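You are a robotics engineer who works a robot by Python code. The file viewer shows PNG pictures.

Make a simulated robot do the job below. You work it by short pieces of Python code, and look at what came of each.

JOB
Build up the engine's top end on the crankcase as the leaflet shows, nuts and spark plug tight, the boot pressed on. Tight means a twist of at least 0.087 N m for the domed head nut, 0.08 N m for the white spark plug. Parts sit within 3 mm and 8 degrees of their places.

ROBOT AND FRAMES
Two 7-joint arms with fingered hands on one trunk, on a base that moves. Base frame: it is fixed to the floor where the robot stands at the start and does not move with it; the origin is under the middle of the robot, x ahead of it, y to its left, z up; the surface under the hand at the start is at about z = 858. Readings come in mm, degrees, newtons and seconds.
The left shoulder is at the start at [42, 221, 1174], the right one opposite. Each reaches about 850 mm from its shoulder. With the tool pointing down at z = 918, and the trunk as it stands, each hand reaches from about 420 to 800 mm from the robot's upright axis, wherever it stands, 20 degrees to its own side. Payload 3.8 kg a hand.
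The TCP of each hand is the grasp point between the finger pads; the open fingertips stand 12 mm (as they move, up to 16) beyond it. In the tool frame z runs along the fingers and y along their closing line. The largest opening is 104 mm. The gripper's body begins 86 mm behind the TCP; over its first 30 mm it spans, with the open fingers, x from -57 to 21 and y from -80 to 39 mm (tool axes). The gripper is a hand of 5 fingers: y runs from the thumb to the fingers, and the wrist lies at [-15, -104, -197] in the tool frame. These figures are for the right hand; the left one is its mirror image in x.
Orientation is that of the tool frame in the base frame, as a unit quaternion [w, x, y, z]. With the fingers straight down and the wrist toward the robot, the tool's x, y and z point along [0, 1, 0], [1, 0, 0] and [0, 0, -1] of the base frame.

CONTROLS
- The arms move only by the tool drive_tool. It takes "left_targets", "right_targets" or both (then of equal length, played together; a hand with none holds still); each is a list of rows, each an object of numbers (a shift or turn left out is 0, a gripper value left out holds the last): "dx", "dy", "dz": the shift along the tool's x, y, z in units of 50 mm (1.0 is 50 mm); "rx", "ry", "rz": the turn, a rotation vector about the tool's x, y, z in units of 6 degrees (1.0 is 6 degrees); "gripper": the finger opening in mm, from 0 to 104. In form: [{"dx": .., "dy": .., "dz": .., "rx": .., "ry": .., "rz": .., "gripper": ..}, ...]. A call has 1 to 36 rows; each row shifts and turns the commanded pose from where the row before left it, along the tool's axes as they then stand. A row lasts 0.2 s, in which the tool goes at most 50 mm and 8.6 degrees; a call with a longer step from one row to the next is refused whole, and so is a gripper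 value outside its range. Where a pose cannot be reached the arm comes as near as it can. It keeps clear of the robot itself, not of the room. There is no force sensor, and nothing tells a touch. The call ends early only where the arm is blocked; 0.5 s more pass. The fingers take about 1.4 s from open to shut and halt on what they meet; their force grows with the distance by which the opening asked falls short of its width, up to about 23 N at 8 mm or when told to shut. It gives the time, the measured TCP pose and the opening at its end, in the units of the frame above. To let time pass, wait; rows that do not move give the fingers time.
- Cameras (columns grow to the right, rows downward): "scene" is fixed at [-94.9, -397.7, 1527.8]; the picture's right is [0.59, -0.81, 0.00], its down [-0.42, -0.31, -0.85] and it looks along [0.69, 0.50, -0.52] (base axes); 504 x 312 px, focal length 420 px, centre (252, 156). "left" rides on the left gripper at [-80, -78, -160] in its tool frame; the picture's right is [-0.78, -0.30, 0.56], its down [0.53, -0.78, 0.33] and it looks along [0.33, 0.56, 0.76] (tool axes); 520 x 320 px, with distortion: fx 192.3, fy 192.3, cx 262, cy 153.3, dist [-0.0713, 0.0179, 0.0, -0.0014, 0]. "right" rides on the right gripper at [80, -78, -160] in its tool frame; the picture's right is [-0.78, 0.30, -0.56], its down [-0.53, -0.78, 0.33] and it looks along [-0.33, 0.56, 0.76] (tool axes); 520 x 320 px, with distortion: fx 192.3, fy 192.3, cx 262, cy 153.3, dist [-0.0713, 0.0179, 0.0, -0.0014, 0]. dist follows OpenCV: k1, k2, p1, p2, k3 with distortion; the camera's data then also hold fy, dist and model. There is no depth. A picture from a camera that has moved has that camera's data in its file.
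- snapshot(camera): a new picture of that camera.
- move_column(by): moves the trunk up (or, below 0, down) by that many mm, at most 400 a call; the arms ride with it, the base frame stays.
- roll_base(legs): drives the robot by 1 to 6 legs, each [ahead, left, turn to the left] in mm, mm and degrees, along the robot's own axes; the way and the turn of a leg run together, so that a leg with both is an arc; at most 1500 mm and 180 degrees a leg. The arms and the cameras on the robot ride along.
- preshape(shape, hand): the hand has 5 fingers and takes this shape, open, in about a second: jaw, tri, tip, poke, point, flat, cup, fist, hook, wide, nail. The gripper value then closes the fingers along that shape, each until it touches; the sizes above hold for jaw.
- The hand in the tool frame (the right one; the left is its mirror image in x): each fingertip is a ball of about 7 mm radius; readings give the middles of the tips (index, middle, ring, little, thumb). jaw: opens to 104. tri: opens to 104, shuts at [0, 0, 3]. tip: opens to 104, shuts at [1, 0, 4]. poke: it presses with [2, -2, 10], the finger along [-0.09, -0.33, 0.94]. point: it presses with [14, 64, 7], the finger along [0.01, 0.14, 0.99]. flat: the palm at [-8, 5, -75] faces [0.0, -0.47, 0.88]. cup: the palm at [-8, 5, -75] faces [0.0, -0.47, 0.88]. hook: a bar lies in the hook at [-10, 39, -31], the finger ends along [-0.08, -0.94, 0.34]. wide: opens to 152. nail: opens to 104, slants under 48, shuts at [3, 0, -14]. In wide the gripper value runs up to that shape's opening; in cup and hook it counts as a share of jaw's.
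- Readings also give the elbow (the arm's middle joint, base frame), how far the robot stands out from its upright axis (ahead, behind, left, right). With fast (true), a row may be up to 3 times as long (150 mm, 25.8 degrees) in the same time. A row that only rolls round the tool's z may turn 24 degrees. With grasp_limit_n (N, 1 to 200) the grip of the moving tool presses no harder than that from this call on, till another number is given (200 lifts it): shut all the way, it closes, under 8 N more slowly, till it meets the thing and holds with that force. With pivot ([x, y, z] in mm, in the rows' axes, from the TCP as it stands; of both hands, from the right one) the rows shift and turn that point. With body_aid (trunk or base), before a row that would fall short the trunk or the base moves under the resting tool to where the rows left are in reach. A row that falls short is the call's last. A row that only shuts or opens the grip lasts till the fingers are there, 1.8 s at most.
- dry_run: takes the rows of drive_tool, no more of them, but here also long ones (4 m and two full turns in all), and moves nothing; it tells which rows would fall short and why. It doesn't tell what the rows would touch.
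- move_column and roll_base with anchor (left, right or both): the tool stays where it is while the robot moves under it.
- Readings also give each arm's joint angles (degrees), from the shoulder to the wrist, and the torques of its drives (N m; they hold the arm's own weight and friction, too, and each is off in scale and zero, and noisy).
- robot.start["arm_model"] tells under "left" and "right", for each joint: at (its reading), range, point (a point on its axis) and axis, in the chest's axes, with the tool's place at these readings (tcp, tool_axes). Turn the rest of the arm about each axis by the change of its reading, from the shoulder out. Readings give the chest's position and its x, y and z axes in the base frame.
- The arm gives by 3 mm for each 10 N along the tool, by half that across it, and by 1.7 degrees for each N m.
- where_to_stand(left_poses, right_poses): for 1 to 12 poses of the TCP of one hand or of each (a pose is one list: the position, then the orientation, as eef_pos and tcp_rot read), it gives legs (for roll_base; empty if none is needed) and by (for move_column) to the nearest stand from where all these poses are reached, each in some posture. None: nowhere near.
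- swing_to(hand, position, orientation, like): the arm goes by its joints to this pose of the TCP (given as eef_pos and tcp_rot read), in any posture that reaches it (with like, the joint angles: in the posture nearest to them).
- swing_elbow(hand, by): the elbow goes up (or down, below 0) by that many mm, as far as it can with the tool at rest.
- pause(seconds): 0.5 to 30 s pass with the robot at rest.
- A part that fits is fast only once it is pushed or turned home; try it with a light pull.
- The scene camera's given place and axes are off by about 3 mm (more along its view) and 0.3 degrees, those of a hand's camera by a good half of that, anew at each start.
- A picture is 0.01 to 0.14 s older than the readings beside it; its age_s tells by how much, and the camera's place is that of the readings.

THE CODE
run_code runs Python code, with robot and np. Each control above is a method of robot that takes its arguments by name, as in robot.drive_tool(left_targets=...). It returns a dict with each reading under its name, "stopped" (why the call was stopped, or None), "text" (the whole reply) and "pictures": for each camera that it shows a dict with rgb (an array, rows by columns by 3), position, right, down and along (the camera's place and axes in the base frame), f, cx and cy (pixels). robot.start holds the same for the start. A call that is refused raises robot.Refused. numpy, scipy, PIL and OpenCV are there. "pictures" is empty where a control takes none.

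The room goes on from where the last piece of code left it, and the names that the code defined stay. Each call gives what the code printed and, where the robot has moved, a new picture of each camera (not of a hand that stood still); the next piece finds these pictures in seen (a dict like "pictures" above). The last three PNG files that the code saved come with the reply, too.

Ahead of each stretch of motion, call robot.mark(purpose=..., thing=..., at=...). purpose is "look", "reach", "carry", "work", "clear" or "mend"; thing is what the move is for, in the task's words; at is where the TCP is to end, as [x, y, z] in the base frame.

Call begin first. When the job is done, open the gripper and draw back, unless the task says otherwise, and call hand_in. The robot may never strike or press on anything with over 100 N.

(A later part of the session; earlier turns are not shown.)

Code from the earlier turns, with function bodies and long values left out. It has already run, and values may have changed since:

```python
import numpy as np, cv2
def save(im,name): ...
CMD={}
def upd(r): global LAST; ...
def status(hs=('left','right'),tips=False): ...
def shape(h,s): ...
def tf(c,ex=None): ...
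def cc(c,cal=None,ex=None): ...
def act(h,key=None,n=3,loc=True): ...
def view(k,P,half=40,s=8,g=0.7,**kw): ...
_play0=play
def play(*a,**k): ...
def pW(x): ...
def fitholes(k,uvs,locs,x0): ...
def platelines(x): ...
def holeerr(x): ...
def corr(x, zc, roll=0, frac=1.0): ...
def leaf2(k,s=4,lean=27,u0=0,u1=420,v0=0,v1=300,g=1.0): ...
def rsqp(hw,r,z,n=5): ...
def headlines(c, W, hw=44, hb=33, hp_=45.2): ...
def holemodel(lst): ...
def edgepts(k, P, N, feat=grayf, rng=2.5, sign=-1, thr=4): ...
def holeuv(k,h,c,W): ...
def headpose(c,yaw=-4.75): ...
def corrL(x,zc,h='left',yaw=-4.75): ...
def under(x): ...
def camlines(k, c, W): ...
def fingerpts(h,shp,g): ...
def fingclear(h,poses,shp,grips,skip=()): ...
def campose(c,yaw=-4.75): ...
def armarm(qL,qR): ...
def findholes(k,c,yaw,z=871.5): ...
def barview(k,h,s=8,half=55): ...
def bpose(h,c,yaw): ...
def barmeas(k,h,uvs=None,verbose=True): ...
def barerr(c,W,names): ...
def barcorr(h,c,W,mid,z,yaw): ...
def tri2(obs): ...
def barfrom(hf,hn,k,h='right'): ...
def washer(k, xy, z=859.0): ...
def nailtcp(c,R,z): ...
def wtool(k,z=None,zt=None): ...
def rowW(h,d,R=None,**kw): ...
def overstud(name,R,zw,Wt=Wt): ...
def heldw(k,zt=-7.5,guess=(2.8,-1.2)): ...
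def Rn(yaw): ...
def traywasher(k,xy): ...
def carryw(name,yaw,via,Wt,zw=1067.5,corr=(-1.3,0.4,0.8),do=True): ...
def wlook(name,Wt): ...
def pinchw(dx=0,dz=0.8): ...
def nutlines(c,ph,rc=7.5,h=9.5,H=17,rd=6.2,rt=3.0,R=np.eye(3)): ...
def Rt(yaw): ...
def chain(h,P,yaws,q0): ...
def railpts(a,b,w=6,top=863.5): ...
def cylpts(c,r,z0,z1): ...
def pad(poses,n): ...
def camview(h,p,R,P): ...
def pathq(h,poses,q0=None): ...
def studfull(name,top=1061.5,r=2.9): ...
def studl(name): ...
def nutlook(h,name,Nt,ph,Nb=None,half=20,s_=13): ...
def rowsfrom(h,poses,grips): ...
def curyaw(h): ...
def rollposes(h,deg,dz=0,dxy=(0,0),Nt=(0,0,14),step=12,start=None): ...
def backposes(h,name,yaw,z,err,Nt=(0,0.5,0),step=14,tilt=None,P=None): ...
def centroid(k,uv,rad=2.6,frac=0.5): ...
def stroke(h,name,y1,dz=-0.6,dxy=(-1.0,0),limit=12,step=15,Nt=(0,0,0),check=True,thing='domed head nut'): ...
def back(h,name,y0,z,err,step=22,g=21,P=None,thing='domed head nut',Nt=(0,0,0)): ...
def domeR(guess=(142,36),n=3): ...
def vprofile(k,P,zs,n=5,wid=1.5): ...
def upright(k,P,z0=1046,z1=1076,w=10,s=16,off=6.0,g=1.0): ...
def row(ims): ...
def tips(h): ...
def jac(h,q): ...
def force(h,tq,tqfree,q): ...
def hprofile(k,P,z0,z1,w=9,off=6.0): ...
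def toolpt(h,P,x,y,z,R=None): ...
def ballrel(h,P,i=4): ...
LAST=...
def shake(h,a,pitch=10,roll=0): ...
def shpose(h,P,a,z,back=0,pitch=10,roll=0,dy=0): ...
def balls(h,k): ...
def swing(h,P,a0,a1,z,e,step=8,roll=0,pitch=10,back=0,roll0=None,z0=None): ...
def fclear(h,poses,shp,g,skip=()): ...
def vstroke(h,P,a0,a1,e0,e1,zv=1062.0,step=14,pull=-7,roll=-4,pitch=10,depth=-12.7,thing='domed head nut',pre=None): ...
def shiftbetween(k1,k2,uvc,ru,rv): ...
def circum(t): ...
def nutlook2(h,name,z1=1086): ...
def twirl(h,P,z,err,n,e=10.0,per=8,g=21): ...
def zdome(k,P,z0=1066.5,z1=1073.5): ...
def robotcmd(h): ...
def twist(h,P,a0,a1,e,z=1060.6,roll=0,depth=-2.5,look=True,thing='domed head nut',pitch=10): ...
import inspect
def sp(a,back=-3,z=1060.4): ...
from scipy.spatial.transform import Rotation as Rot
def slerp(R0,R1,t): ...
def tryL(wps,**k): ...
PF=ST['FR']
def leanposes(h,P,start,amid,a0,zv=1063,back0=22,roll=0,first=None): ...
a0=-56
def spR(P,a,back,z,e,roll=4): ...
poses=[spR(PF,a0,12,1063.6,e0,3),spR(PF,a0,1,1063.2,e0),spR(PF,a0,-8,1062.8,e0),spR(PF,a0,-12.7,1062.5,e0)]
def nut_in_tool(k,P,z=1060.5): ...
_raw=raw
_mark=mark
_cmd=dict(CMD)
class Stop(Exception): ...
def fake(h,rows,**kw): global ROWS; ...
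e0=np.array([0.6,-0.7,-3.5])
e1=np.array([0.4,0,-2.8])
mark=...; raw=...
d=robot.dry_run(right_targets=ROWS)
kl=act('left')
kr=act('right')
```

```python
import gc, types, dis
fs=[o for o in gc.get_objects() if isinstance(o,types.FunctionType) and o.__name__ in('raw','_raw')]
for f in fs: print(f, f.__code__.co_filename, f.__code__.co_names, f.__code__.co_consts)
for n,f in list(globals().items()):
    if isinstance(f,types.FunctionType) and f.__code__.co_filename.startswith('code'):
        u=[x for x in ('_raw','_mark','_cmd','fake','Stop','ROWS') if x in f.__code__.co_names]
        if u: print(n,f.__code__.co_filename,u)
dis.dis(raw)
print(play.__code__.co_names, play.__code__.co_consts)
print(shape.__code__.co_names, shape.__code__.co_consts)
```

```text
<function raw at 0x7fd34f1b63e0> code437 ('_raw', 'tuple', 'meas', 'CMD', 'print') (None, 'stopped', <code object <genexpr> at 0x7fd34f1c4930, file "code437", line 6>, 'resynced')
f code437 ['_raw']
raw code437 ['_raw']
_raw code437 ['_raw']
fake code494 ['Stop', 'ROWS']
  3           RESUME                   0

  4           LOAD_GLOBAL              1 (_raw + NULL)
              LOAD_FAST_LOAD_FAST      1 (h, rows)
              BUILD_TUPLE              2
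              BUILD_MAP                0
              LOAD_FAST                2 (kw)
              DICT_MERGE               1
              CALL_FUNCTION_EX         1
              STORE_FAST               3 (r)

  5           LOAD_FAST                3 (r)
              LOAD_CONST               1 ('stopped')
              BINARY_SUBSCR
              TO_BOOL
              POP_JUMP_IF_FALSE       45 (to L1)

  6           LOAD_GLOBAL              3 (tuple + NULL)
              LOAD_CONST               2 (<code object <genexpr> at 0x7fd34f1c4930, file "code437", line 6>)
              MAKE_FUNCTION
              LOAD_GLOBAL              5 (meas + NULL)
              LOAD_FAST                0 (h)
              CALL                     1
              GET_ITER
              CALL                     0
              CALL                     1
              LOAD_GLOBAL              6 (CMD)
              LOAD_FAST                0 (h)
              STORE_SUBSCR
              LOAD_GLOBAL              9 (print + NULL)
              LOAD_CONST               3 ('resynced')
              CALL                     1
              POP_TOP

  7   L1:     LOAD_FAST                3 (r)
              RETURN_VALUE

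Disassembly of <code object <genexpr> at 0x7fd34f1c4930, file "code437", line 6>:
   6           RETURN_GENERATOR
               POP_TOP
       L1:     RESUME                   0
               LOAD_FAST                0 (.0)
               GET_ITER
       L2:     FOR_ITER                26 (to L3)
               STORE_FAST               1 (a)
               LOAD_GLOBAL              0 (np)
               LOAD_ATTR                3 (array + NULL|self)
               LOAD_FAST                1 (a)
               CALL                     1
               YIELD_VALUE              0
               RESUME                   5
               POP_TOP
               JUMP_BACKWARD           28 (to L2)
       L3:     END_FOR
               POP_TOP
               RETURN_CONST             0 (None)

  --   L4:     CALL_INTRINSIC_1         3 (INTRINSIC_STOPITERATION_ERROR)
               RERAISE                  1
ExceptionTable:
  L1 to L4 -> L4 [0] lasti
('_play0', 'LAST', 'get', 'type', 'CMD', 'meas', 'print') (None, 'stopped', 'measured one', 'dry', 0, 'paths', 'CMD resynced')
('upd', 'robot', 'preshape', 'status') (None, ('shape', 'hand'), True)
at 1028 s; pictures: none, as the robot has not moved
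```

```python
dis.dis(upd)
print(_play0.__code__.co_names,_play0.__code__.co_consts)
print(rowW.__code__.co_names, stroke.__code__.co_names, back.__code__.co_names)
```

```text
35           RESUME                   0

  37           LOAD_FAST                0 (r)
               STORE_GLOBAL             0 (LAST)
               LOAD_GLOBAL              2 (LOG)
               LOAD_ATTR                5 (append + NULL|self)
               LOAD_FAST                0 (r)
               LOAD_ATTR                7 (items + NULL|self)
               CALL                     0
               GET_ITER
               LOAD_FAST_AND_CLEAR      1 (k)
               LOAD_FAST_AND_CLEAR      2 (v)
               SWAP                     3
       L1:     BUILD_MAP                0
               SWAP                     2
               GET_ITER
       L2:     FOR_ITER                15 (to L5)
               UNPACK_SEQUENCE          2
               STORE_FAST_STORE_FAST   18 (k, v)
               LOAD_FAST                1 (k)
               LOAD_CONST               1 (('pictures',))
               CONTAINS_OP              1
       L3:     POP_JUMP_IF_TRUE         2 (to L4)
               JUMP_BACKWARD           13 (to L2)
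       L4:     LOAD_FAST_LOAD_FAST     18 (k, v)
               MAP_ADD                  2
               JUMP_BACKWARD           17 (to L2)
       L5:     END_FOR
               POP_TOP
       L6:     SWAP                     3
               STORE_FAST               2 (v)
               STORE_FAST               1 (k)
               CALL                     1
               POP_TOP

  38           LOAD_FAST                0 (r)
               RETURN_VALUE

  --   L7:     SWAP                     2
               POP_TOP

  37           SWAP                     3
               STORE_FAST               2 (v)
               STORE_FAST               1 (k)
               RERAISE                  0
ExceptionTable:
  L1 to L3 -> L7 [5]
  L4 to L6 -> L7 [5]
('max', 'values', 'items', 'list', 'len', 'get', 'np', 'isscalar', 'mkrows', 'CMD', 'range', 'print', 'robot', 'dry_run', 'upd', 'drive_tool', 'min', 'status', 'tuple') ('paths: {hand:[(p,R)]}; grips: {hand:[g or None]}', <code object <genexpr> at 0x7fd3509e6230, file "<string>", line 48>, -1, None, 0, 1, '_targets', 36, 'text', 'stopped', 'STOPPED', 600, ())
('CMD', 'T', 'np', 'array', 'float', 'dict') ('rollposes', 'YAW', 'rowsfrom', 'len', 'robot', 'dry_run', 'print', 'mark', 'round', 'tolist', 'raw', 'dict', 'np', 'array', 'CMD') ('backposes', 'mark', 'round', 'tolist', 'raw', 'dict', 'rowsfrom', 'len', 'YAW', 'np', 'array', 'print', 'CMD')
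at 1028 s; pictures: none, as the robot has not moved
```

```python
def integ(pose,rows):
    p,R=np.array(pose[0],float),np.array(pose[1],float)
    for r_ in rows:
        p=p+R@(50*np.array([r_.get('dx',0),r_.get('dy',0),r_.get('dz',0)]))
        R=R@Rot.from_rotvec(np.radians(6*np.array([r_.get('rx',0),r_.get('ry',0),r_.get('rz',0)]))).as_matrix()
    return p,R
def _raw(h,rows,**kw):
    r=upd(robot.drive_tool(**{h+'_targets':rows},**kw))
    CMD[h]=integ(CMD[h],rows)
    if r['stopped']: print('STOPPED',r['stopped'])
    return r
pe,Re=integ(CMD['right'],ROWS)
pt,Rt_=shpose('right',PF,-108,1061.8,-7.5,10,4)
print(np.round(pe+e1,2),np.round(pt,2),np.abs(Re-Rt_).max())
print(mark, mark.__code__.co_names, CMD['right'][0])
```

```text
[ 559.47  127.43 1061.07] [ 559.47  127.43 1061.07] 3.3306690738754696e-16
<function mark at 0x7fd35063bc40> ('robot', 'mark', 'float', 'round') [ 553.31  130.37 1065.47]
at 1028 s; pictures: none, as the robot has not moved
```

```python
r=vstroke('right',PF,-56,-108,e0,e1,zv=1061.8,step=13,pull=-7.5,roll=-4)
status()
kl=act('left'); kr=act('right')
save(row([upright('L597',PF,1046,1076,g=0.8),upright(kl,PF,1046,1076,g=0.8)]),'a.png')
save(row([view(kl,np.array([*PF[:2],1060.]),half=35,s=7),view(kr,np.array([*PF[:2],1060.]),half=35,s=8)]),'b.png')
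```

```text
end idx [3.1, 0.0, 1.3] th [-3.2, -2.3, 1.1] w 0.0 err [-0.8  8.4  4.1] tq [-1.13, 2.12, -0.37]
open idx [0.0, 20.2, 4.2] th [-0.5, -21.0, 2.9] w 27.9 err [-0.5  0.2 -3.3] tq [-0.25, -1.24, -0.08] F was [-14.    4.5 -11. ]
left pos [ 531.2  285.4 1028.3] err [ 1.2 -0.6  0.3] rot err [-0.09 -0.11  0.07] grip 26.5 tip q [ 102.   53. -115.  130.   22.  -70.   98.]
right pos [ 558.6  127.6 1060.6] err [-0.47  0.17 -3.27] rot err [-0.16  0.43 -0.11] grip 27.9 tip q [  14.   36.  -29.  118. -154.   27.  -80.]
t 1033.7 stopped None
L603 n 41 ex [-0.11  0.77 -0.92  0.02 -0.01  0.  ] sd [0.15 0.19 0.39] med 0.12
   L603 tool [ 531.09  286.17 1027.38] - cmd [ 1.09  0.17 -0.62] rot [0.07 0.03 0.02]
R604 n 75 ex [ 0.22 -0.9  -0.6  -0.02 -0.04 -0.02] sd [0.13 0.24 0.32] med 0.11
   R604 tool [ 558.82  126.7  1060.  ] - cmd [-0.24 -0.73 -3.87] rot [ 0.05  0.36 -0.07]
at 1034 s; pictures: scene, right, a.png, b.png
```

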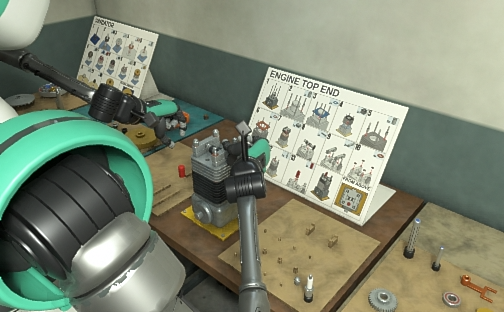

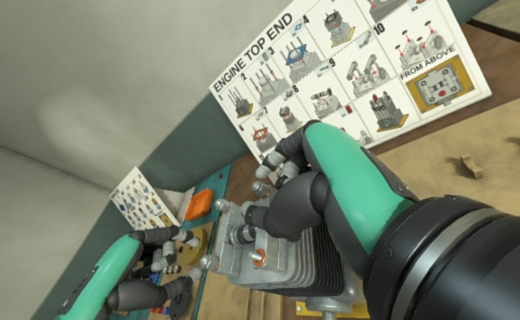

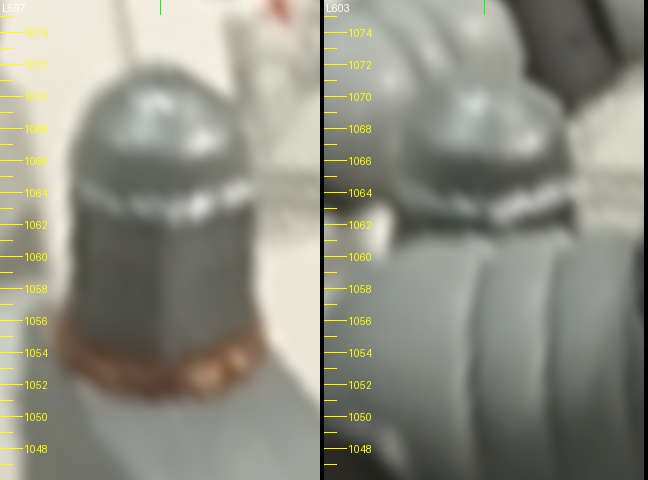

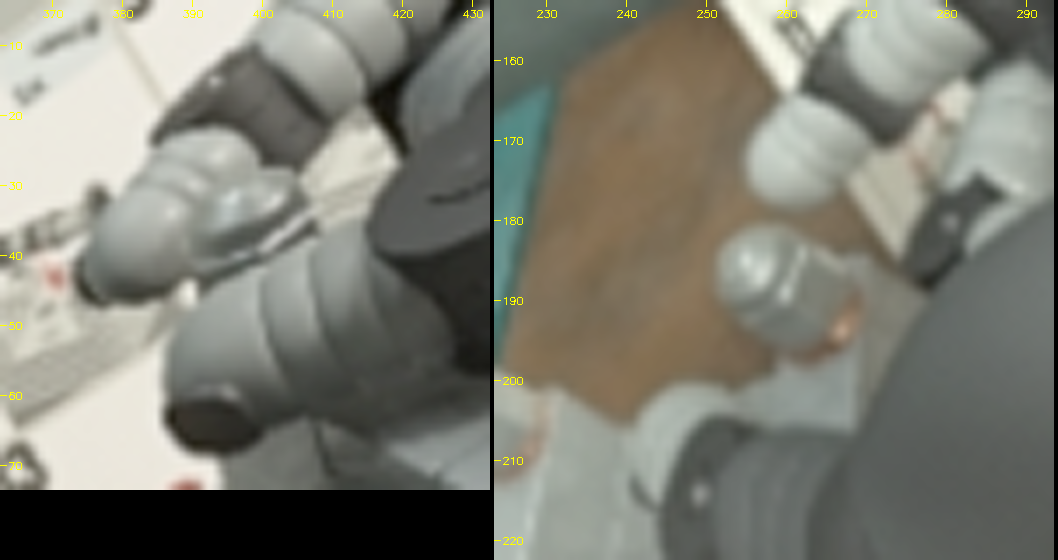

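```python
for k in ('R599','R601','R604','L597','L600','L602','L603'):
    c=cc(k)['position']; print(k,np.round(c,1),'dir',round(np.degrees(np.arctan2(c[1]-PF[1],c[0]-PF[0])),1),'elev',round(np.degrees(np.arctan2(c[2]-1060,np.hypot(*(c[:2]-PF[:2])))),1))
save(row([upright(k,PF,1048,1076,g=0.9) for k in ('R599','R601','R604')]),'a.png')
save(row([upright(k,PF,1056,1074,s=22,w=8,g=1.0) for k in ('L597','L600','L602','L603')]),'b.png')
```

```text
R599 [ 590.   -56.7 1173.8] dir -80.0 elev 31.9
R601 [ 575.   -30.7 1175. ] dir -83.8 elev 36.6
R604 [ 446.2   11.4 1173.7] dir -135.0 elev 35.7
L597 [ 402.2  206.3 1148.6] dir 152.0 elev 26.6
L600 [ 401.9  206.  1148.8] dir 152.2 elev 26.7
L602 [ 402.5  206.5 1148.8] dir 151.9 elev 26.7
L603 [ 402.3  206.7 1148.7] dir 151.9 elev 26.7
at 1034 s; pictures: a.png, b.png
```

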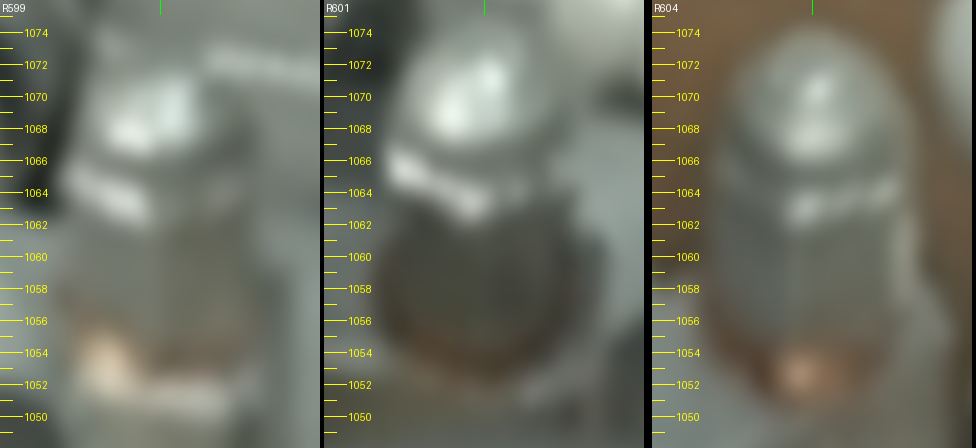

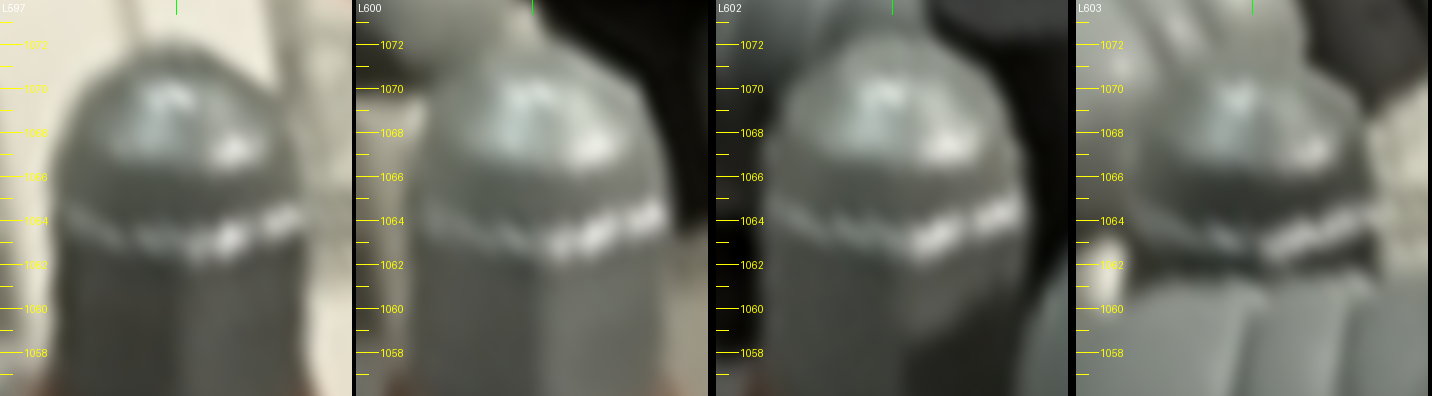

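```python
eA=np.array([-0.2,-0.7,-3.8]); e0=np.array([0.6,-0.7,-3.5])
fr=np.array([0.12,0.37,0.63,0.88,1.0])
poses=[spR(PF,-108+52*f,-7.5-5.2*min(1,f*1.5),1062.3,eA+(e0-eA)*f) for f in fr]
mark('reach','domed head nut',poses[-1][0]+e0)
r=raw('right',rowsfrom('right',poses,[24]*len(poses)),fast=True)
status()
kl=act('left'); kr=act('right')
save(row([upright(k,PF,1050,1074,s=22,w=8,g=1.0) for k in ('L600','L602',kl)]),'b.png')
```

```text
left pos [ 531.3  285.6 1027.8] err [ 1.3 -0.4 -0.2] rot err [-0.09 -0.11  0.07] grip 26.5 tip q [ 102.   53. -115.  130.   22.  -70.   98.]
right pos [ 553.2  131.5 1061.3] err [ 0.79 -0.37 -2.87] rot err [-0.13  0.23  0.07] grip 23.0 tip q [  38.   18.  -18.   72.  -78.   78. -168.]
t 1035.9 stopped None
L605 n 38 ex [ 0.18  0.4  -0.82  0.12 -0.01 -0.  ] sd [0.15 0.16 0.39] med 0.18
   L605 tool [ 531.48  286.   1026.98] - cmd [ 1.48  0.   -1.02] rot [0.13 0.11 0.08]
R606 n 30 ex [ 0.55 -0.05 -0.8  -0.06  0.   -0.06] sd [0.24 0.25 0.31] med 0.26
   R606 tool [ 553.75  131.45 1060.5 ] - cmd [ 1.33 -0.42 -3.66] rot [ 0.01  0.35 -0.03]
at 1036 s; pictures: scene, right, b.png
```

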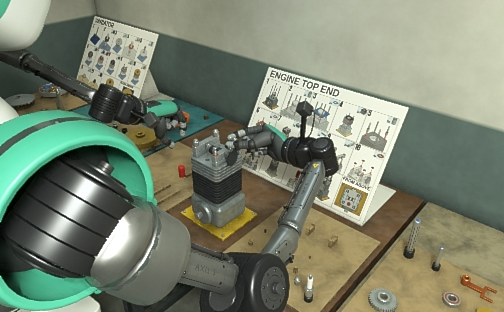

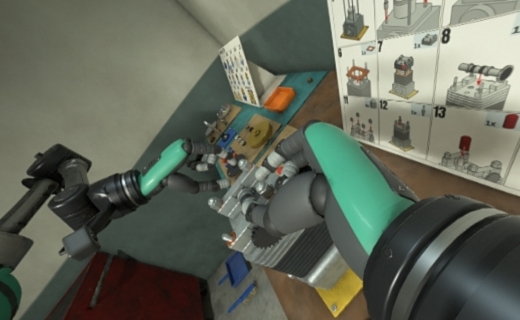

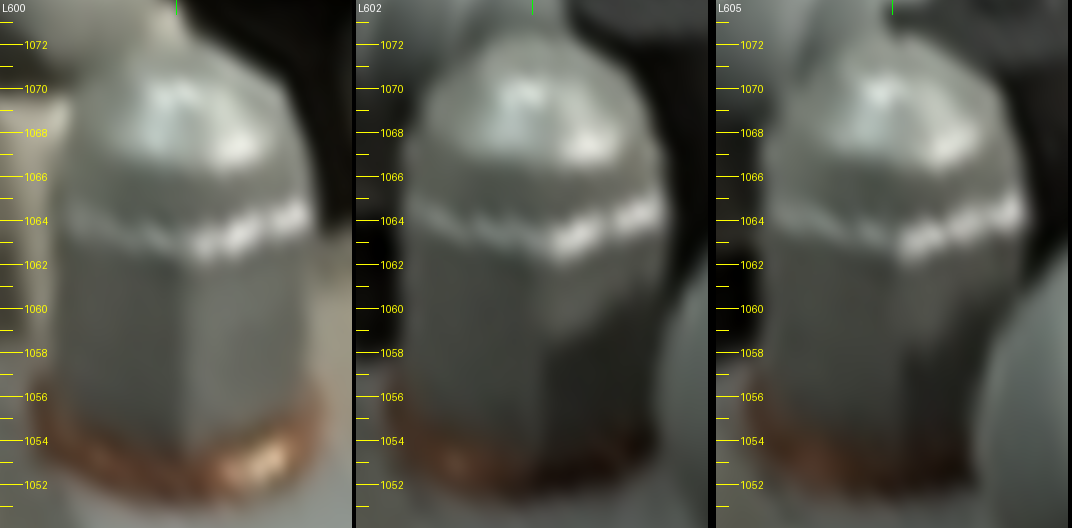

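```python
e0=np.array([1.3,-0.4,-3.3]); e1=np.array([-0.2,-0.7,-3.6])
poses=[spR(PF,-57,-12.7,1060.6,e0)]
mark('reach','domed head nut',poses[-1][0]+e0)
r=raw('right',rowsfrom('right',poses,[22]))
kr=act('right')
```

```text
R607 n 33 ex [ 0.21  0.52 -0.38 -0.06  0.05 -0.12] sd [0.23 0.24 0.31] med 0.23
   R607 tool [ 551.91  131.52 1058.92] - cmd [ 0.07 -0.14 -3.35] rot [-0.19  0.42 -0.21]
at 1036 s; pictures: scene
```

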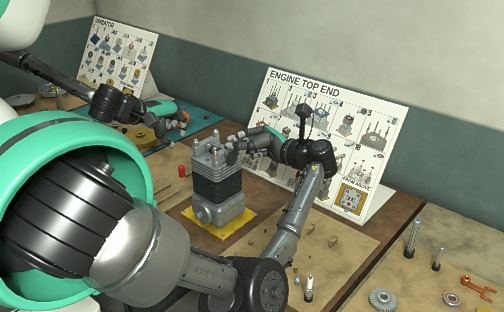

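```python
e0=np.array([0.3,-0.2,-3.3])
r=vstroke('right',PF,-57,-106,e0,e1,zv=1060.6,step=13,pull=-7.5,roll=-4)
status()
kl=act('left'); kr=act('right')
save(row([upright(k,PF,1050,1074,s=22,w=8,g=1.0) for k in ('L605','L603',kl)]),'a.png')
save(row([upright(k,PF,1048,1076,g=0.9) for k in ('R604',kr)]),'b.png')
```

```text
end idx [4.6, -14.2, -3.3] th [-5.1, 3.1, 0.6] w 0.0 err [-4.9  9.   1.1] tq [-1.33, -1.36, 0.09]
open idx [2.8, -1.1, -1.8] th [-0.7, -20.7, 2.9] w 19.1 err [-10.   -1.2   5.3] tq [-2.44, -0.18, -0.19] F was [  5.6 -16.  -22. ]
left pos [ 525.2  284.1 1030.5] err [-4.8 -1.9  2.5] rot err [-0.01 -0.54  0.08] grip 26.2 tip q [ 102.   53. -115.  130.   22.  -70.   98.]
right pos [ 549.5  127.  1068.8] err [-10.03  -1.17   5.33] rot err [ 0.19 -0.67 -0.  ] grip 19.1 tip q [   5.   16.  -13.  118. -137.   38. -116.]
t 1044.5 stopped None
L608 n 42 ex [ 0.08  1.13 -0.03 -0.03 -0.01 -0.04] sd [0.16 0.19 0.41] med 0.13
   L608 tool [ 525.28  285.23 1030.47] - cmd [-4.72 -0.77  2.47] rot [ 0.16 -0.31  0.04]
R609 n 78 ex [-1.48 -1.37 -0.41 -0.02 -0.01  0.04] sd [0.12 0.21 0.22] med 0.09
   R609 tool [ 548.02  125.63 1068.39] - cmd [-11.5   -2.54   4.92] rot [ 0.43 -0.65  0.07]
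at 1048 s; pictures: scene, right, left, a.png, b.png
```

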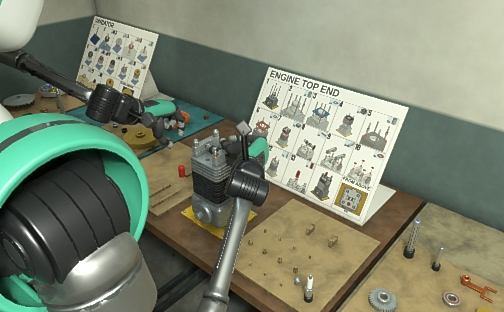

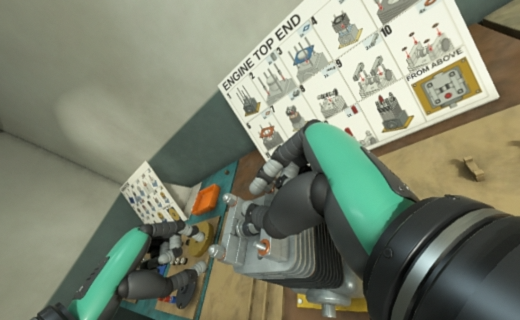

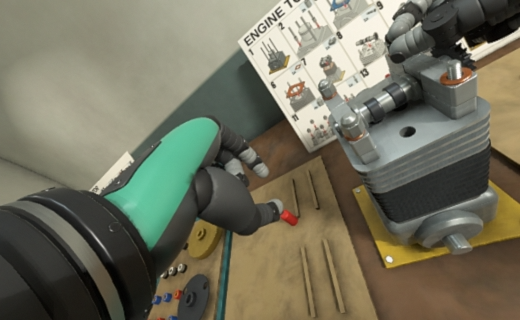

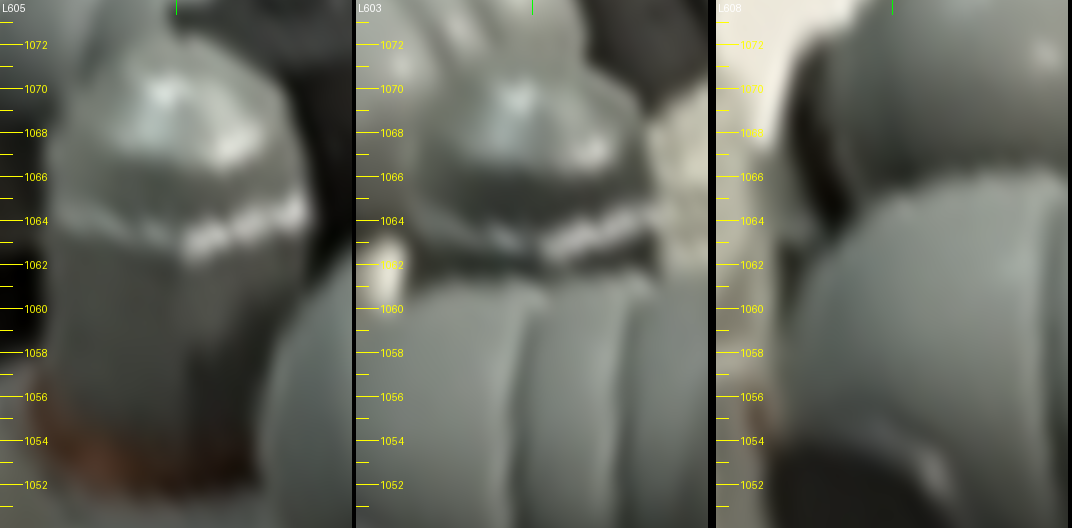

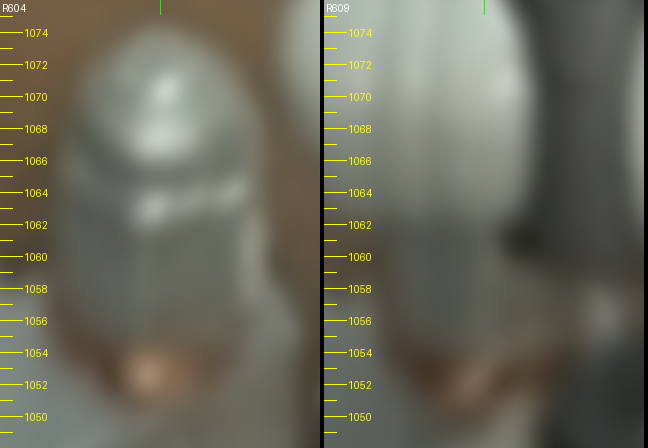

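```python
p0,R0=CMD['right']
poses=[(p0+np.array([-2,0,7.]),R0),(p0+np.array([-2,0,15.]),R0),(p0+np.array([0,0,19.]),R0)]
mark('mend','domed head nut',poses[-1][0])
r=raw('right',rowsfrom('right',poses,[26]*3))
status(); tips('right')
kl=act('left'); kr=act('right')
save(row([upright(k,PF,1050,1074,s=22,w=8,g=1.0) for k in ('L600','L605',kl)]),'a.png')
save(row([upright(k,PF,1048,1076,g=0.9) for k in ('R604',kr)]),'b.png')
```

```text
left pos [ 530.6  285.9 1026.9] err [ 0.6 -0.1 -1.1] rot err [-0.16 -0.04 -0.03] grip 26.2 tip q [ 102.   53. -115.  130.   22.  -70.   98.]
right pos [ 558.7  128.1 1078.6] err [-0.83 -0.07 -3.87] rot err [-0.08  0.34 -0.13] grip 30.8 tip q [   7.   15.  -13.  118. -139.   42. -114.]
t 1049.7 stopped None
L610 n 42 ex [-0.3   0.12  1.18  0.05 -0.13 -0.07] sd [0.16 0.19 0.4 ] med 0.12
   L610 tool [ 530.3   286.02 1028.08] - cmd [0.3  0.02 0.08] rot [ 0.15 -0.01  0.09]
R611 n 76 ex [ 0.   -0.62 -0.39 -0.03 -0.02  0.05] sd [0.15 0.25 0.32] med 0.10
   R611 tool [ 558.7   127.48 1078.21] - cmd [-0.82 -0.69 -4.27] rot [ 0.04  0.26 -0.11]
at 1050 s; pictures: scene, right, left, a.png, b.png
```

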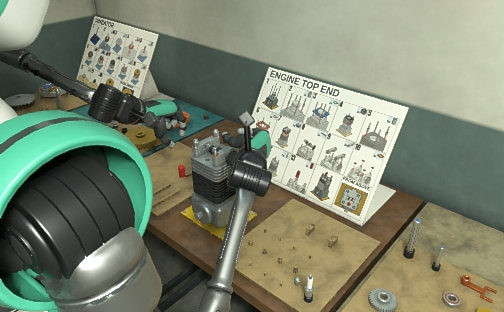

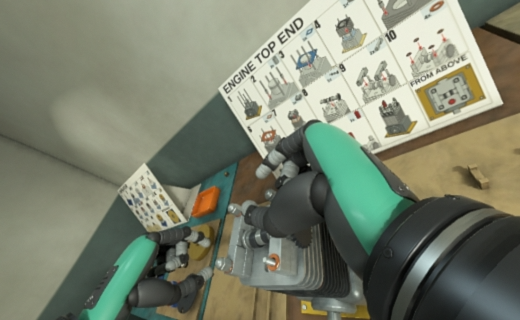

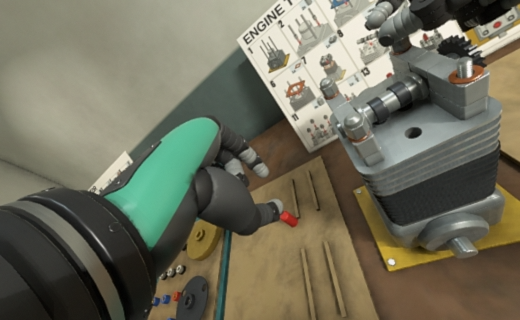

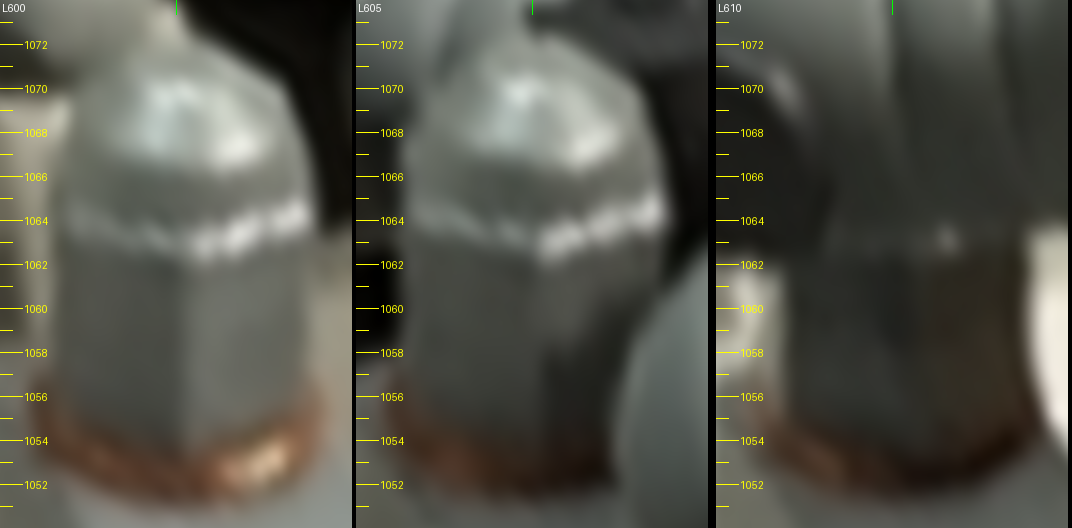

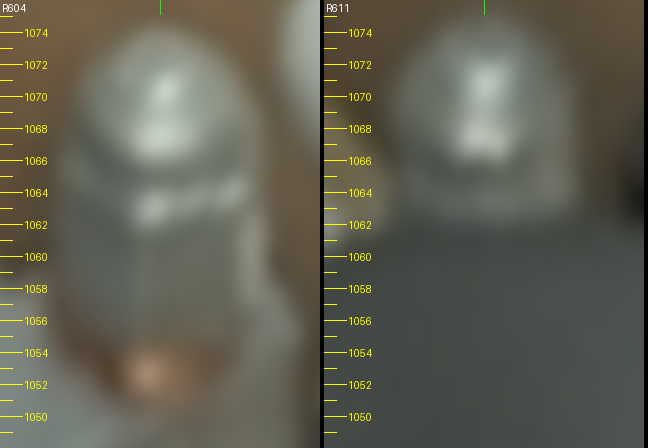

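```python
kl=act('left',n=8)
from PIL import Image, ImageOps
def enh(im,lo=1,hi=99):
    a=np.asarray(im).astype(float); return a
u=upright(kl,PF,1050,1066,s=26,w=8,g=0.45)
u2=upright('L600',PF,1050,1066,s=26,w=8,g=1.0)
save(row([u2,u]),'a.png')
def prof(k,z0=1056,z1=1061):
    im=np.asarray(upright(k,PF,z0,z1,s=10,w=8,g=1.0)).astype(float)[:,:,:3].mean(2)
    return im[8:-2].mean(0)
for k in ('L600','L605',kl):
    pr_=prof(k); print(k,len(pr_),np.round(pr_[30:140:4]).astype(int))
```

```text
L612 n 42 ex [-0.3   0.13  1.18  0.05 -0.13 -0.07] sd [0.16 0.19 0.4 ] med 0.12
   L612 tool [ 530.3   286.03 1028.08] - cmd [0.3  0.03 0.08] rot [ 0.15 -0.01  0.09]
L600 160 [ 97  97  85  98  97  75  73  72  72  72  72  72  74  83  95 104 108 108 106 104 102 101 100  99  98  98 101 113]
L605 160 [90 88 74 89 89 64 63 62 62 62 62 62 63 61 57 55 56 55 50 45 40 37 39 52 74 85 90 96]
L612 160 [104  82  56  74  75  46  47  46  45  44  44  42  39  37  36  37  38  39  39  39  39  40  41  42  42  41  39  51]
at 1050 s; pictures: a.png
```

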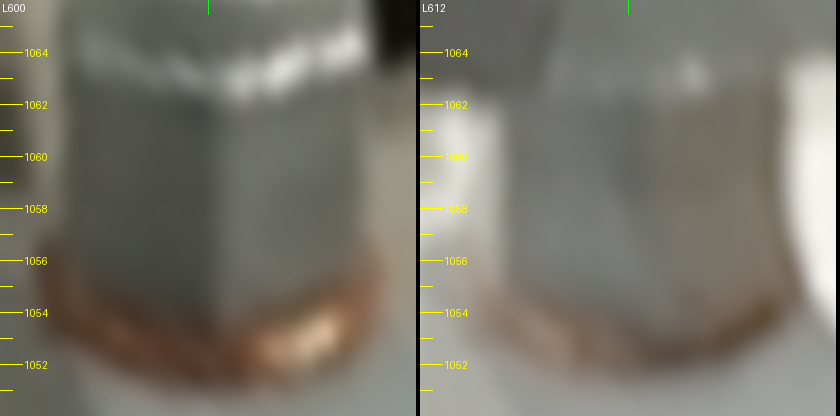

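```python
eH=np.array([0.2,-0.6,-3.6])
p0,R0=CMD['right']
poses=[spR(PF,-101,-5,1076,eH,3),spR(PF,-93,-3,1070,eH,2),spR(PF,-86,-2.5,1064,eH,1),spR(PF,-82,-2.5,1060.4,eH,0)]
mark('reach','domed head nut',poses[-1][0]+eH)
r=raw('right',rowsfrom('right',poses,[26,24,22,21]),fast=True)
status(); tips('right')
kl=act('left'); kr=act('right')
print('target',np.round(poses[-1][0]+eH,1))
save(row([upright(k,PF,1050,1074,s=22,w=8,g=0.9) for k in ('L600',kl)]),'a.png')
save(row([view(kl,np.array([*PF[:2],1060.]),half=35,s=7),view(kr,np.array([*PF[:2],1060.]),half=35,s=8)]),'b.png')
```

```text
left pos [ 530.8  285.7 1026.6] err [ 0.8 -0.3 -1.4] rot err [-0.16 -0.04 -0.03] grip 26.7 tip q [ 102.   53. -115.  130.   22.  -70.   98.]
right pos [ 558.   123.3 1060.7] err [-0.1  -0.01 -3.44] rot err [-0.11 -0.12 -0.05] grip 19.7 tip q [  20.   25.  -16.   98.  -88.   48. -155.]
t 1051.0 stopped None
L613 n 42 ex [ 0.26  0.21  0.72  0.04 -0.11 -0.06] sd [0.14 0.17 0.39] med 0.12
   L613 tool [ 531.06  285.91 1027.32] - cmd [ 1.06 -0.09 -0.68] rot [0.15 0.04 0.09]
R614 n 58 ex [ 0.89 -0.07 -0.73 -0.03  0.1  -0.06] sd [0.13 0.23 0.23] med 0.14
   R614 tool [ 558.89  123.23 1059.97] - cmd [ 0.79 -0.08 -4.17] rot [ 0.12  0.09 -0.07]
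target [ 558.3  122.7 1060.5]
at 1051 s; pictures: scene, right, a.png, b.png
```

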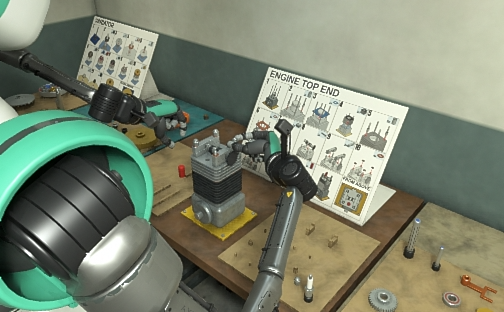

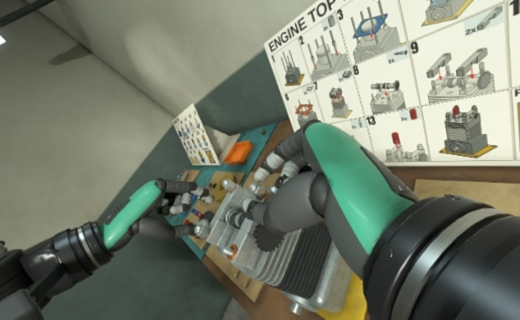

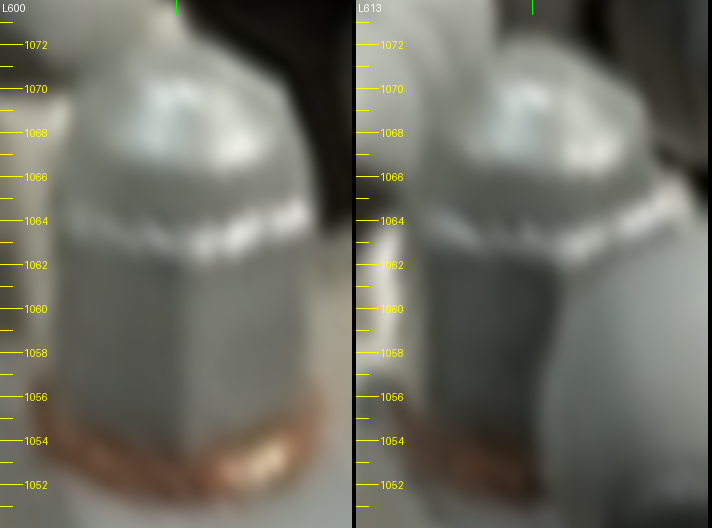

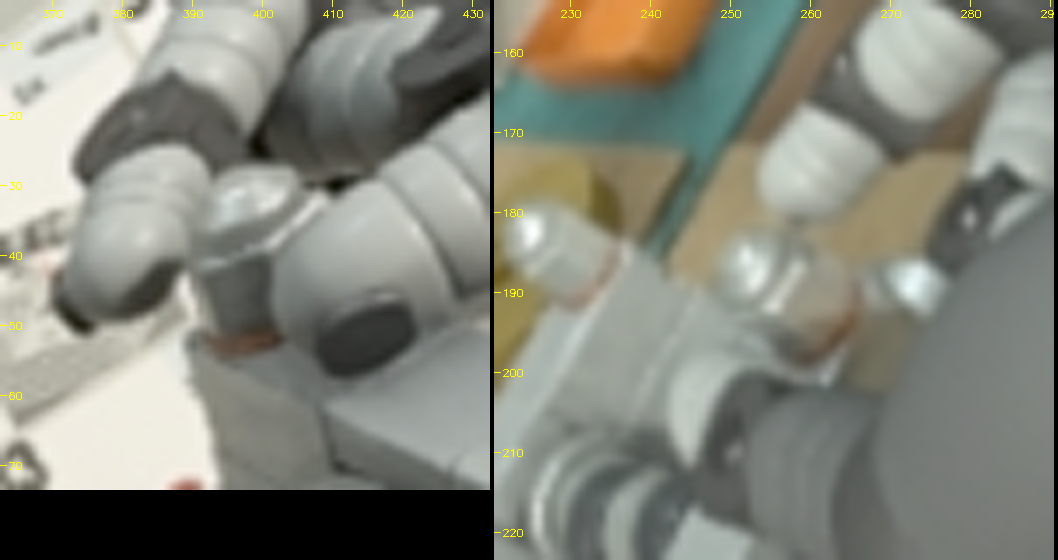

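```python
def twist(h,P,a0,a1,z,e0,e1,back=-2.5,roll=0,fr=(0.25,0.68,1.0),gopen=26,thing='domed head nut'):
    poses=[]
    for f in fr:
        p,R=shpose(h,P,a0+(a1-a0)*f,z,back,10,roll); poses.append((p-(e0+(e1-e0)*f),R))
    rows=[{'gripper':0.}]+rowsfrom(h,poses,[0]*len(poses))+[{'gripper':gopen},{'gripper':gopen}]
    mark('work',thing,poses[-1][0]+e1)
    return raw(h,rows,fast=True,grasp_limit_n=200)
klb=kl
r=twist('right',PF,-82,-110,1060.0,np.array([0.6,-0.2,-4.0]),np.array([-0.3,-0.7,-3.9]))
status(); tips('right')
kl=act('left'); kr=act('right')
save(row([upright(k,PF,1056,1074,s=22,w=8,g=0.9) for k in ('L600','L603',klb,kl)]),'a.png')
save(row([upright(k,PF,1048,1076,g=0.9) for k in ('R604',kr)]),'b.png')
```

```text
left pos [ 530.7  286.2 1026.6] err [ 0.7  0.2 -1.4] rot err [-0.16 -0.04 -0.03] grip 26.8 tip q [ 102.   53. -115.  130.   22.  -70.   98.]
right pos [ 557.8  123.2 1060.9] err [-0.42 -0.25 -3.14] rot err [-0.14  0.61  0.18] grip 26.9 tip q [   3.   14.  -13.  118. -142.   35. -116.]
t 1053.6 stopped None
L615 n 43 ex [ 0.23  0.35  0.89  0.   -0.07 -0.09] sd [0.15 0.18 0.39] med 0.12
   L615 tool [ 530.93  286.55 1027.49] - cmd [ 0.93  0.55 -0.51] rot [0.08 0.07 0.06]
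R616 n 77 ex [ 0.74 -0.56 -0.8  -0.02 -0.08  0.  ] sd [0.13 0.24 0.32] med 0.11
   R616 tool [ 558.54  122.64 1060.1 ] - cmd [ 0.32 -0.82 -3.94] rot [-0.01  0.45 -0.01]
at 1054 s; pictures: scene, right, a.png, b.png
```

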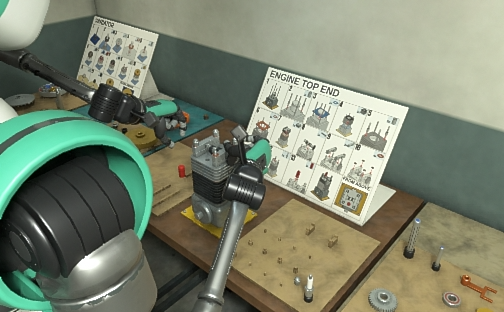

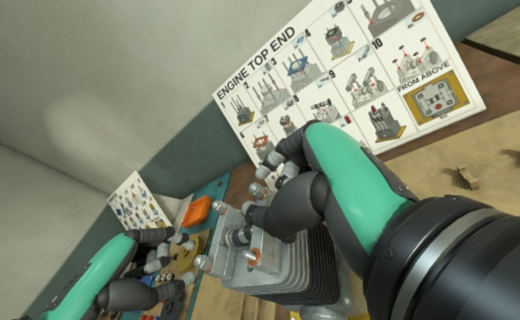

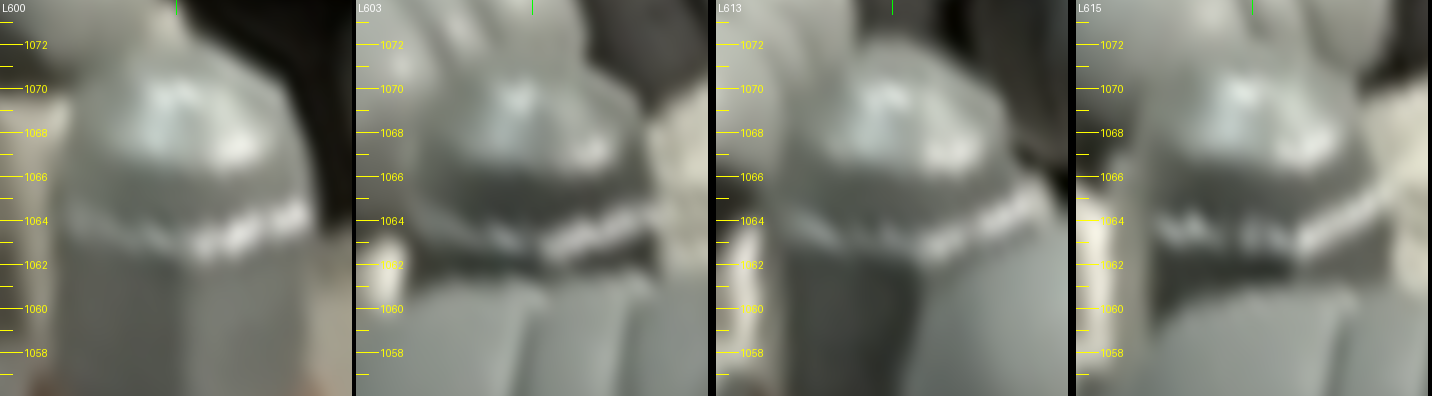

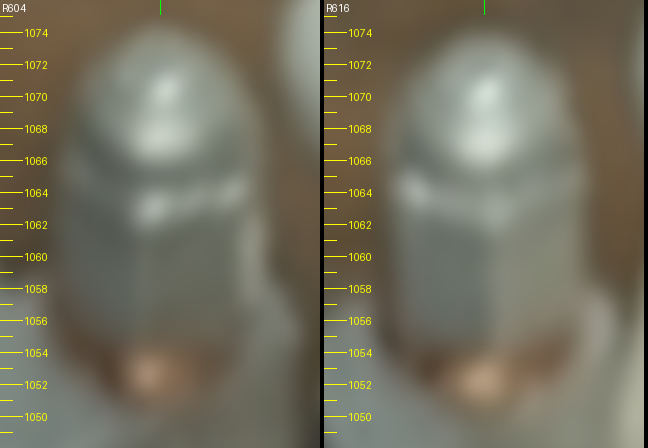

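```python
eH=np.array([0.7,-0.2,-4.0])
poses=[spR(PF,-104,-1.5,1060.0,np.array([0.3,-0.7,-3.9]),0),spR(PF,-92,-0.5,1060.0,np.array([0.5,-0.4,-3.9]),0),spR(PF,-82,0,1060.0,eH,0),spR(PF,-78,0,1060.0,eH,0)]
mark('mend','domed head nut',poses[-1][0]+eH)
r=raw('right',rowsfrom('right',poses,[24,22,20,19]),fast=True)
status(); 
kl=act('left'); kr=act('right')
def nut_tool(k,P,z=1059.0):
    c=cc(k); out=tf(c)
    return out
print(type(tf(cc(kr))), tf(cc(kr)))
print(LAST['right_fingertips'])
print('target',np.round(poses[-1][0]+eH,1))
save(row([upright(k,PF,1050,1074,s=22,w=8,g=0.9) for k in ('L613',kl)]),'a.png')
save(row([view(kl,np.array([*PF[:2],1060.]),half=35,s=7),view(kr,np.array([*PF[:2],1060.]),half=35,s=8)]),'b.png')
```

```text
left pos [ 530.7  285.7 1026.6] err [ 0.7 -0.3 -1.4] rot err [-0.16 -0.04 -0.03] grip 26.1 tip q [ 102.   53. -115.  130.   22.  -70.   98.]
right pos [ 558.9  119.9 1060.6] err [ 0.74 -0.61 -3.97] rot err [0.07 0.14 0.09] grip 20.2 tip q [  23.   27.  -18.   94.  -82.   51. -159.]
t 1054.9 stopped None
L617 n 42 ex [ 0.36  0.3   0.69  0.04 -0.09 -0.06] sd [0.15 0.17 0.39] med 0.12
   L617 tool [ 531.06  286.   1027.29] - cmd [ 1.06  0.   -0.71] rot [0.15 0.05 0.08]
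R618 n 59 ex [-0.64  0.27  0.1  -0.13  0.01  0.01] sd [0.13 0.22 0.23] med 0.14
   R618 tool [ 558.26  120.17 1060.7 ] - cmd [ 0.09 -0.35 -3.88] rot [ 0.2   0.27 -0.08]
<class 'tuple'> (array([ 558.26,  120.17, 1060.7 ]), array([[-0.03,  0.98, -0.2 ],
       [ 0.17,  0.21,  0.96],
       [ 0.99, -0.  , -0.17]]))
[[-0.3, 15.1, 3.3], [-8.6, -4.5, -47.1], [-24.7, -6.6, -56.3], [-37.0, -8.0, -61.9], [0.2, -14.2, 2.5]]
target [ 558.9  120.3 1060.6]
at 1055 s; pictures: scene, right, a.png, b.png
```

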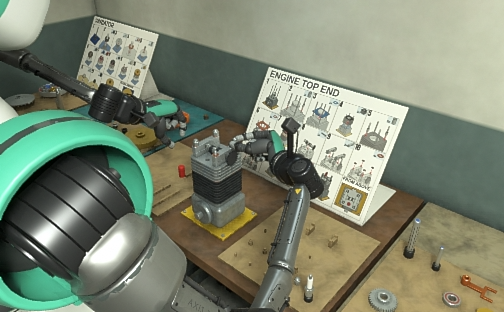

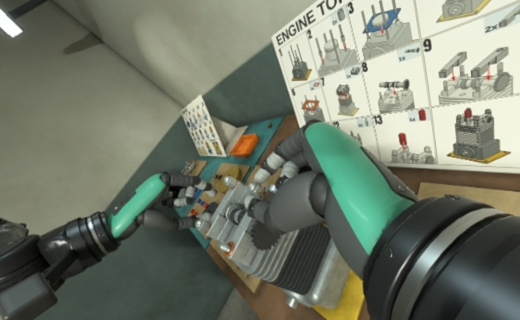

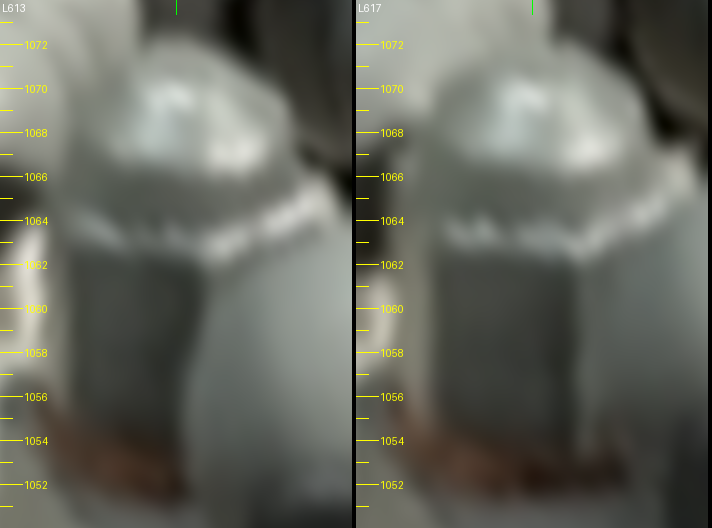

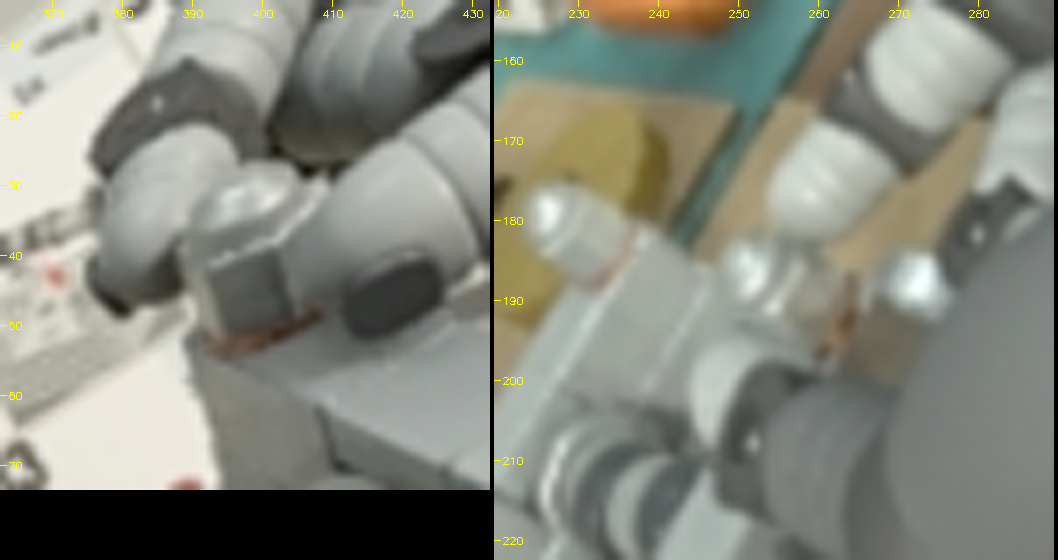

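```python
klb=kl
r=twist('right',PF,-78,-100,1060.0,np.array([0.3,-0.3,-3.9]),np.array([0.3,-0.7,-3.9]),back=0,fr=(0.3,0.75,1.0),gopen=24)
status(); tips('right')
kl=act('left'); kr=act('right')
save(row([upright(k,PF,1056,1074,s=22,w=8,g=0.9) for k in ('L600','L615',klb,kl)]),'a.png')
save(row([upright(k,PF,1048,1076,g=0.9) for k in ('R604','R616',kr)]),'b.png')
```

```text
left pos [ 531.3  284.5 1027.9] err [ 1.3 -1.5 -0.1] rot err [-0.16 -0.04 -0.03] grip 26.7 tip q [ 102.   53. -115.  130.   22.  -70.   98.]
right pos [ 559.3  120.8 1061.7] err [ 1.98 -0.19 -2.77] rot err [-0.    0.27 -0.05] grip 24.2 tip q [  11.   29.  -19.  112. -119.   30. -124.]
t 1058.0 stopped None
L619 n 41 ex [-0.21  1.24 -0.56  0.01  0.03 -0.09] sd [0.15 0.18 0.39] med 0.12
   L619 tool [ 531.09  285.74 1027.34] - cmd [ 1.09 -0.26 -0.66] rot [0.11 0.07 0.04]
R620 n 74 ex [-0.48 -0.97 -1.24  0.02 -0.02 -0.01] sd [0.12 0.22 0.3 ] med 0.12
   R620 tool [ 558.82  119.83 1060.46] - cmd [ 1.49 -1.16 -4.01] rot [ 0.23  0.38 -0.03]
at 1058 s; pictures: scene, right, a.png, b.png
```

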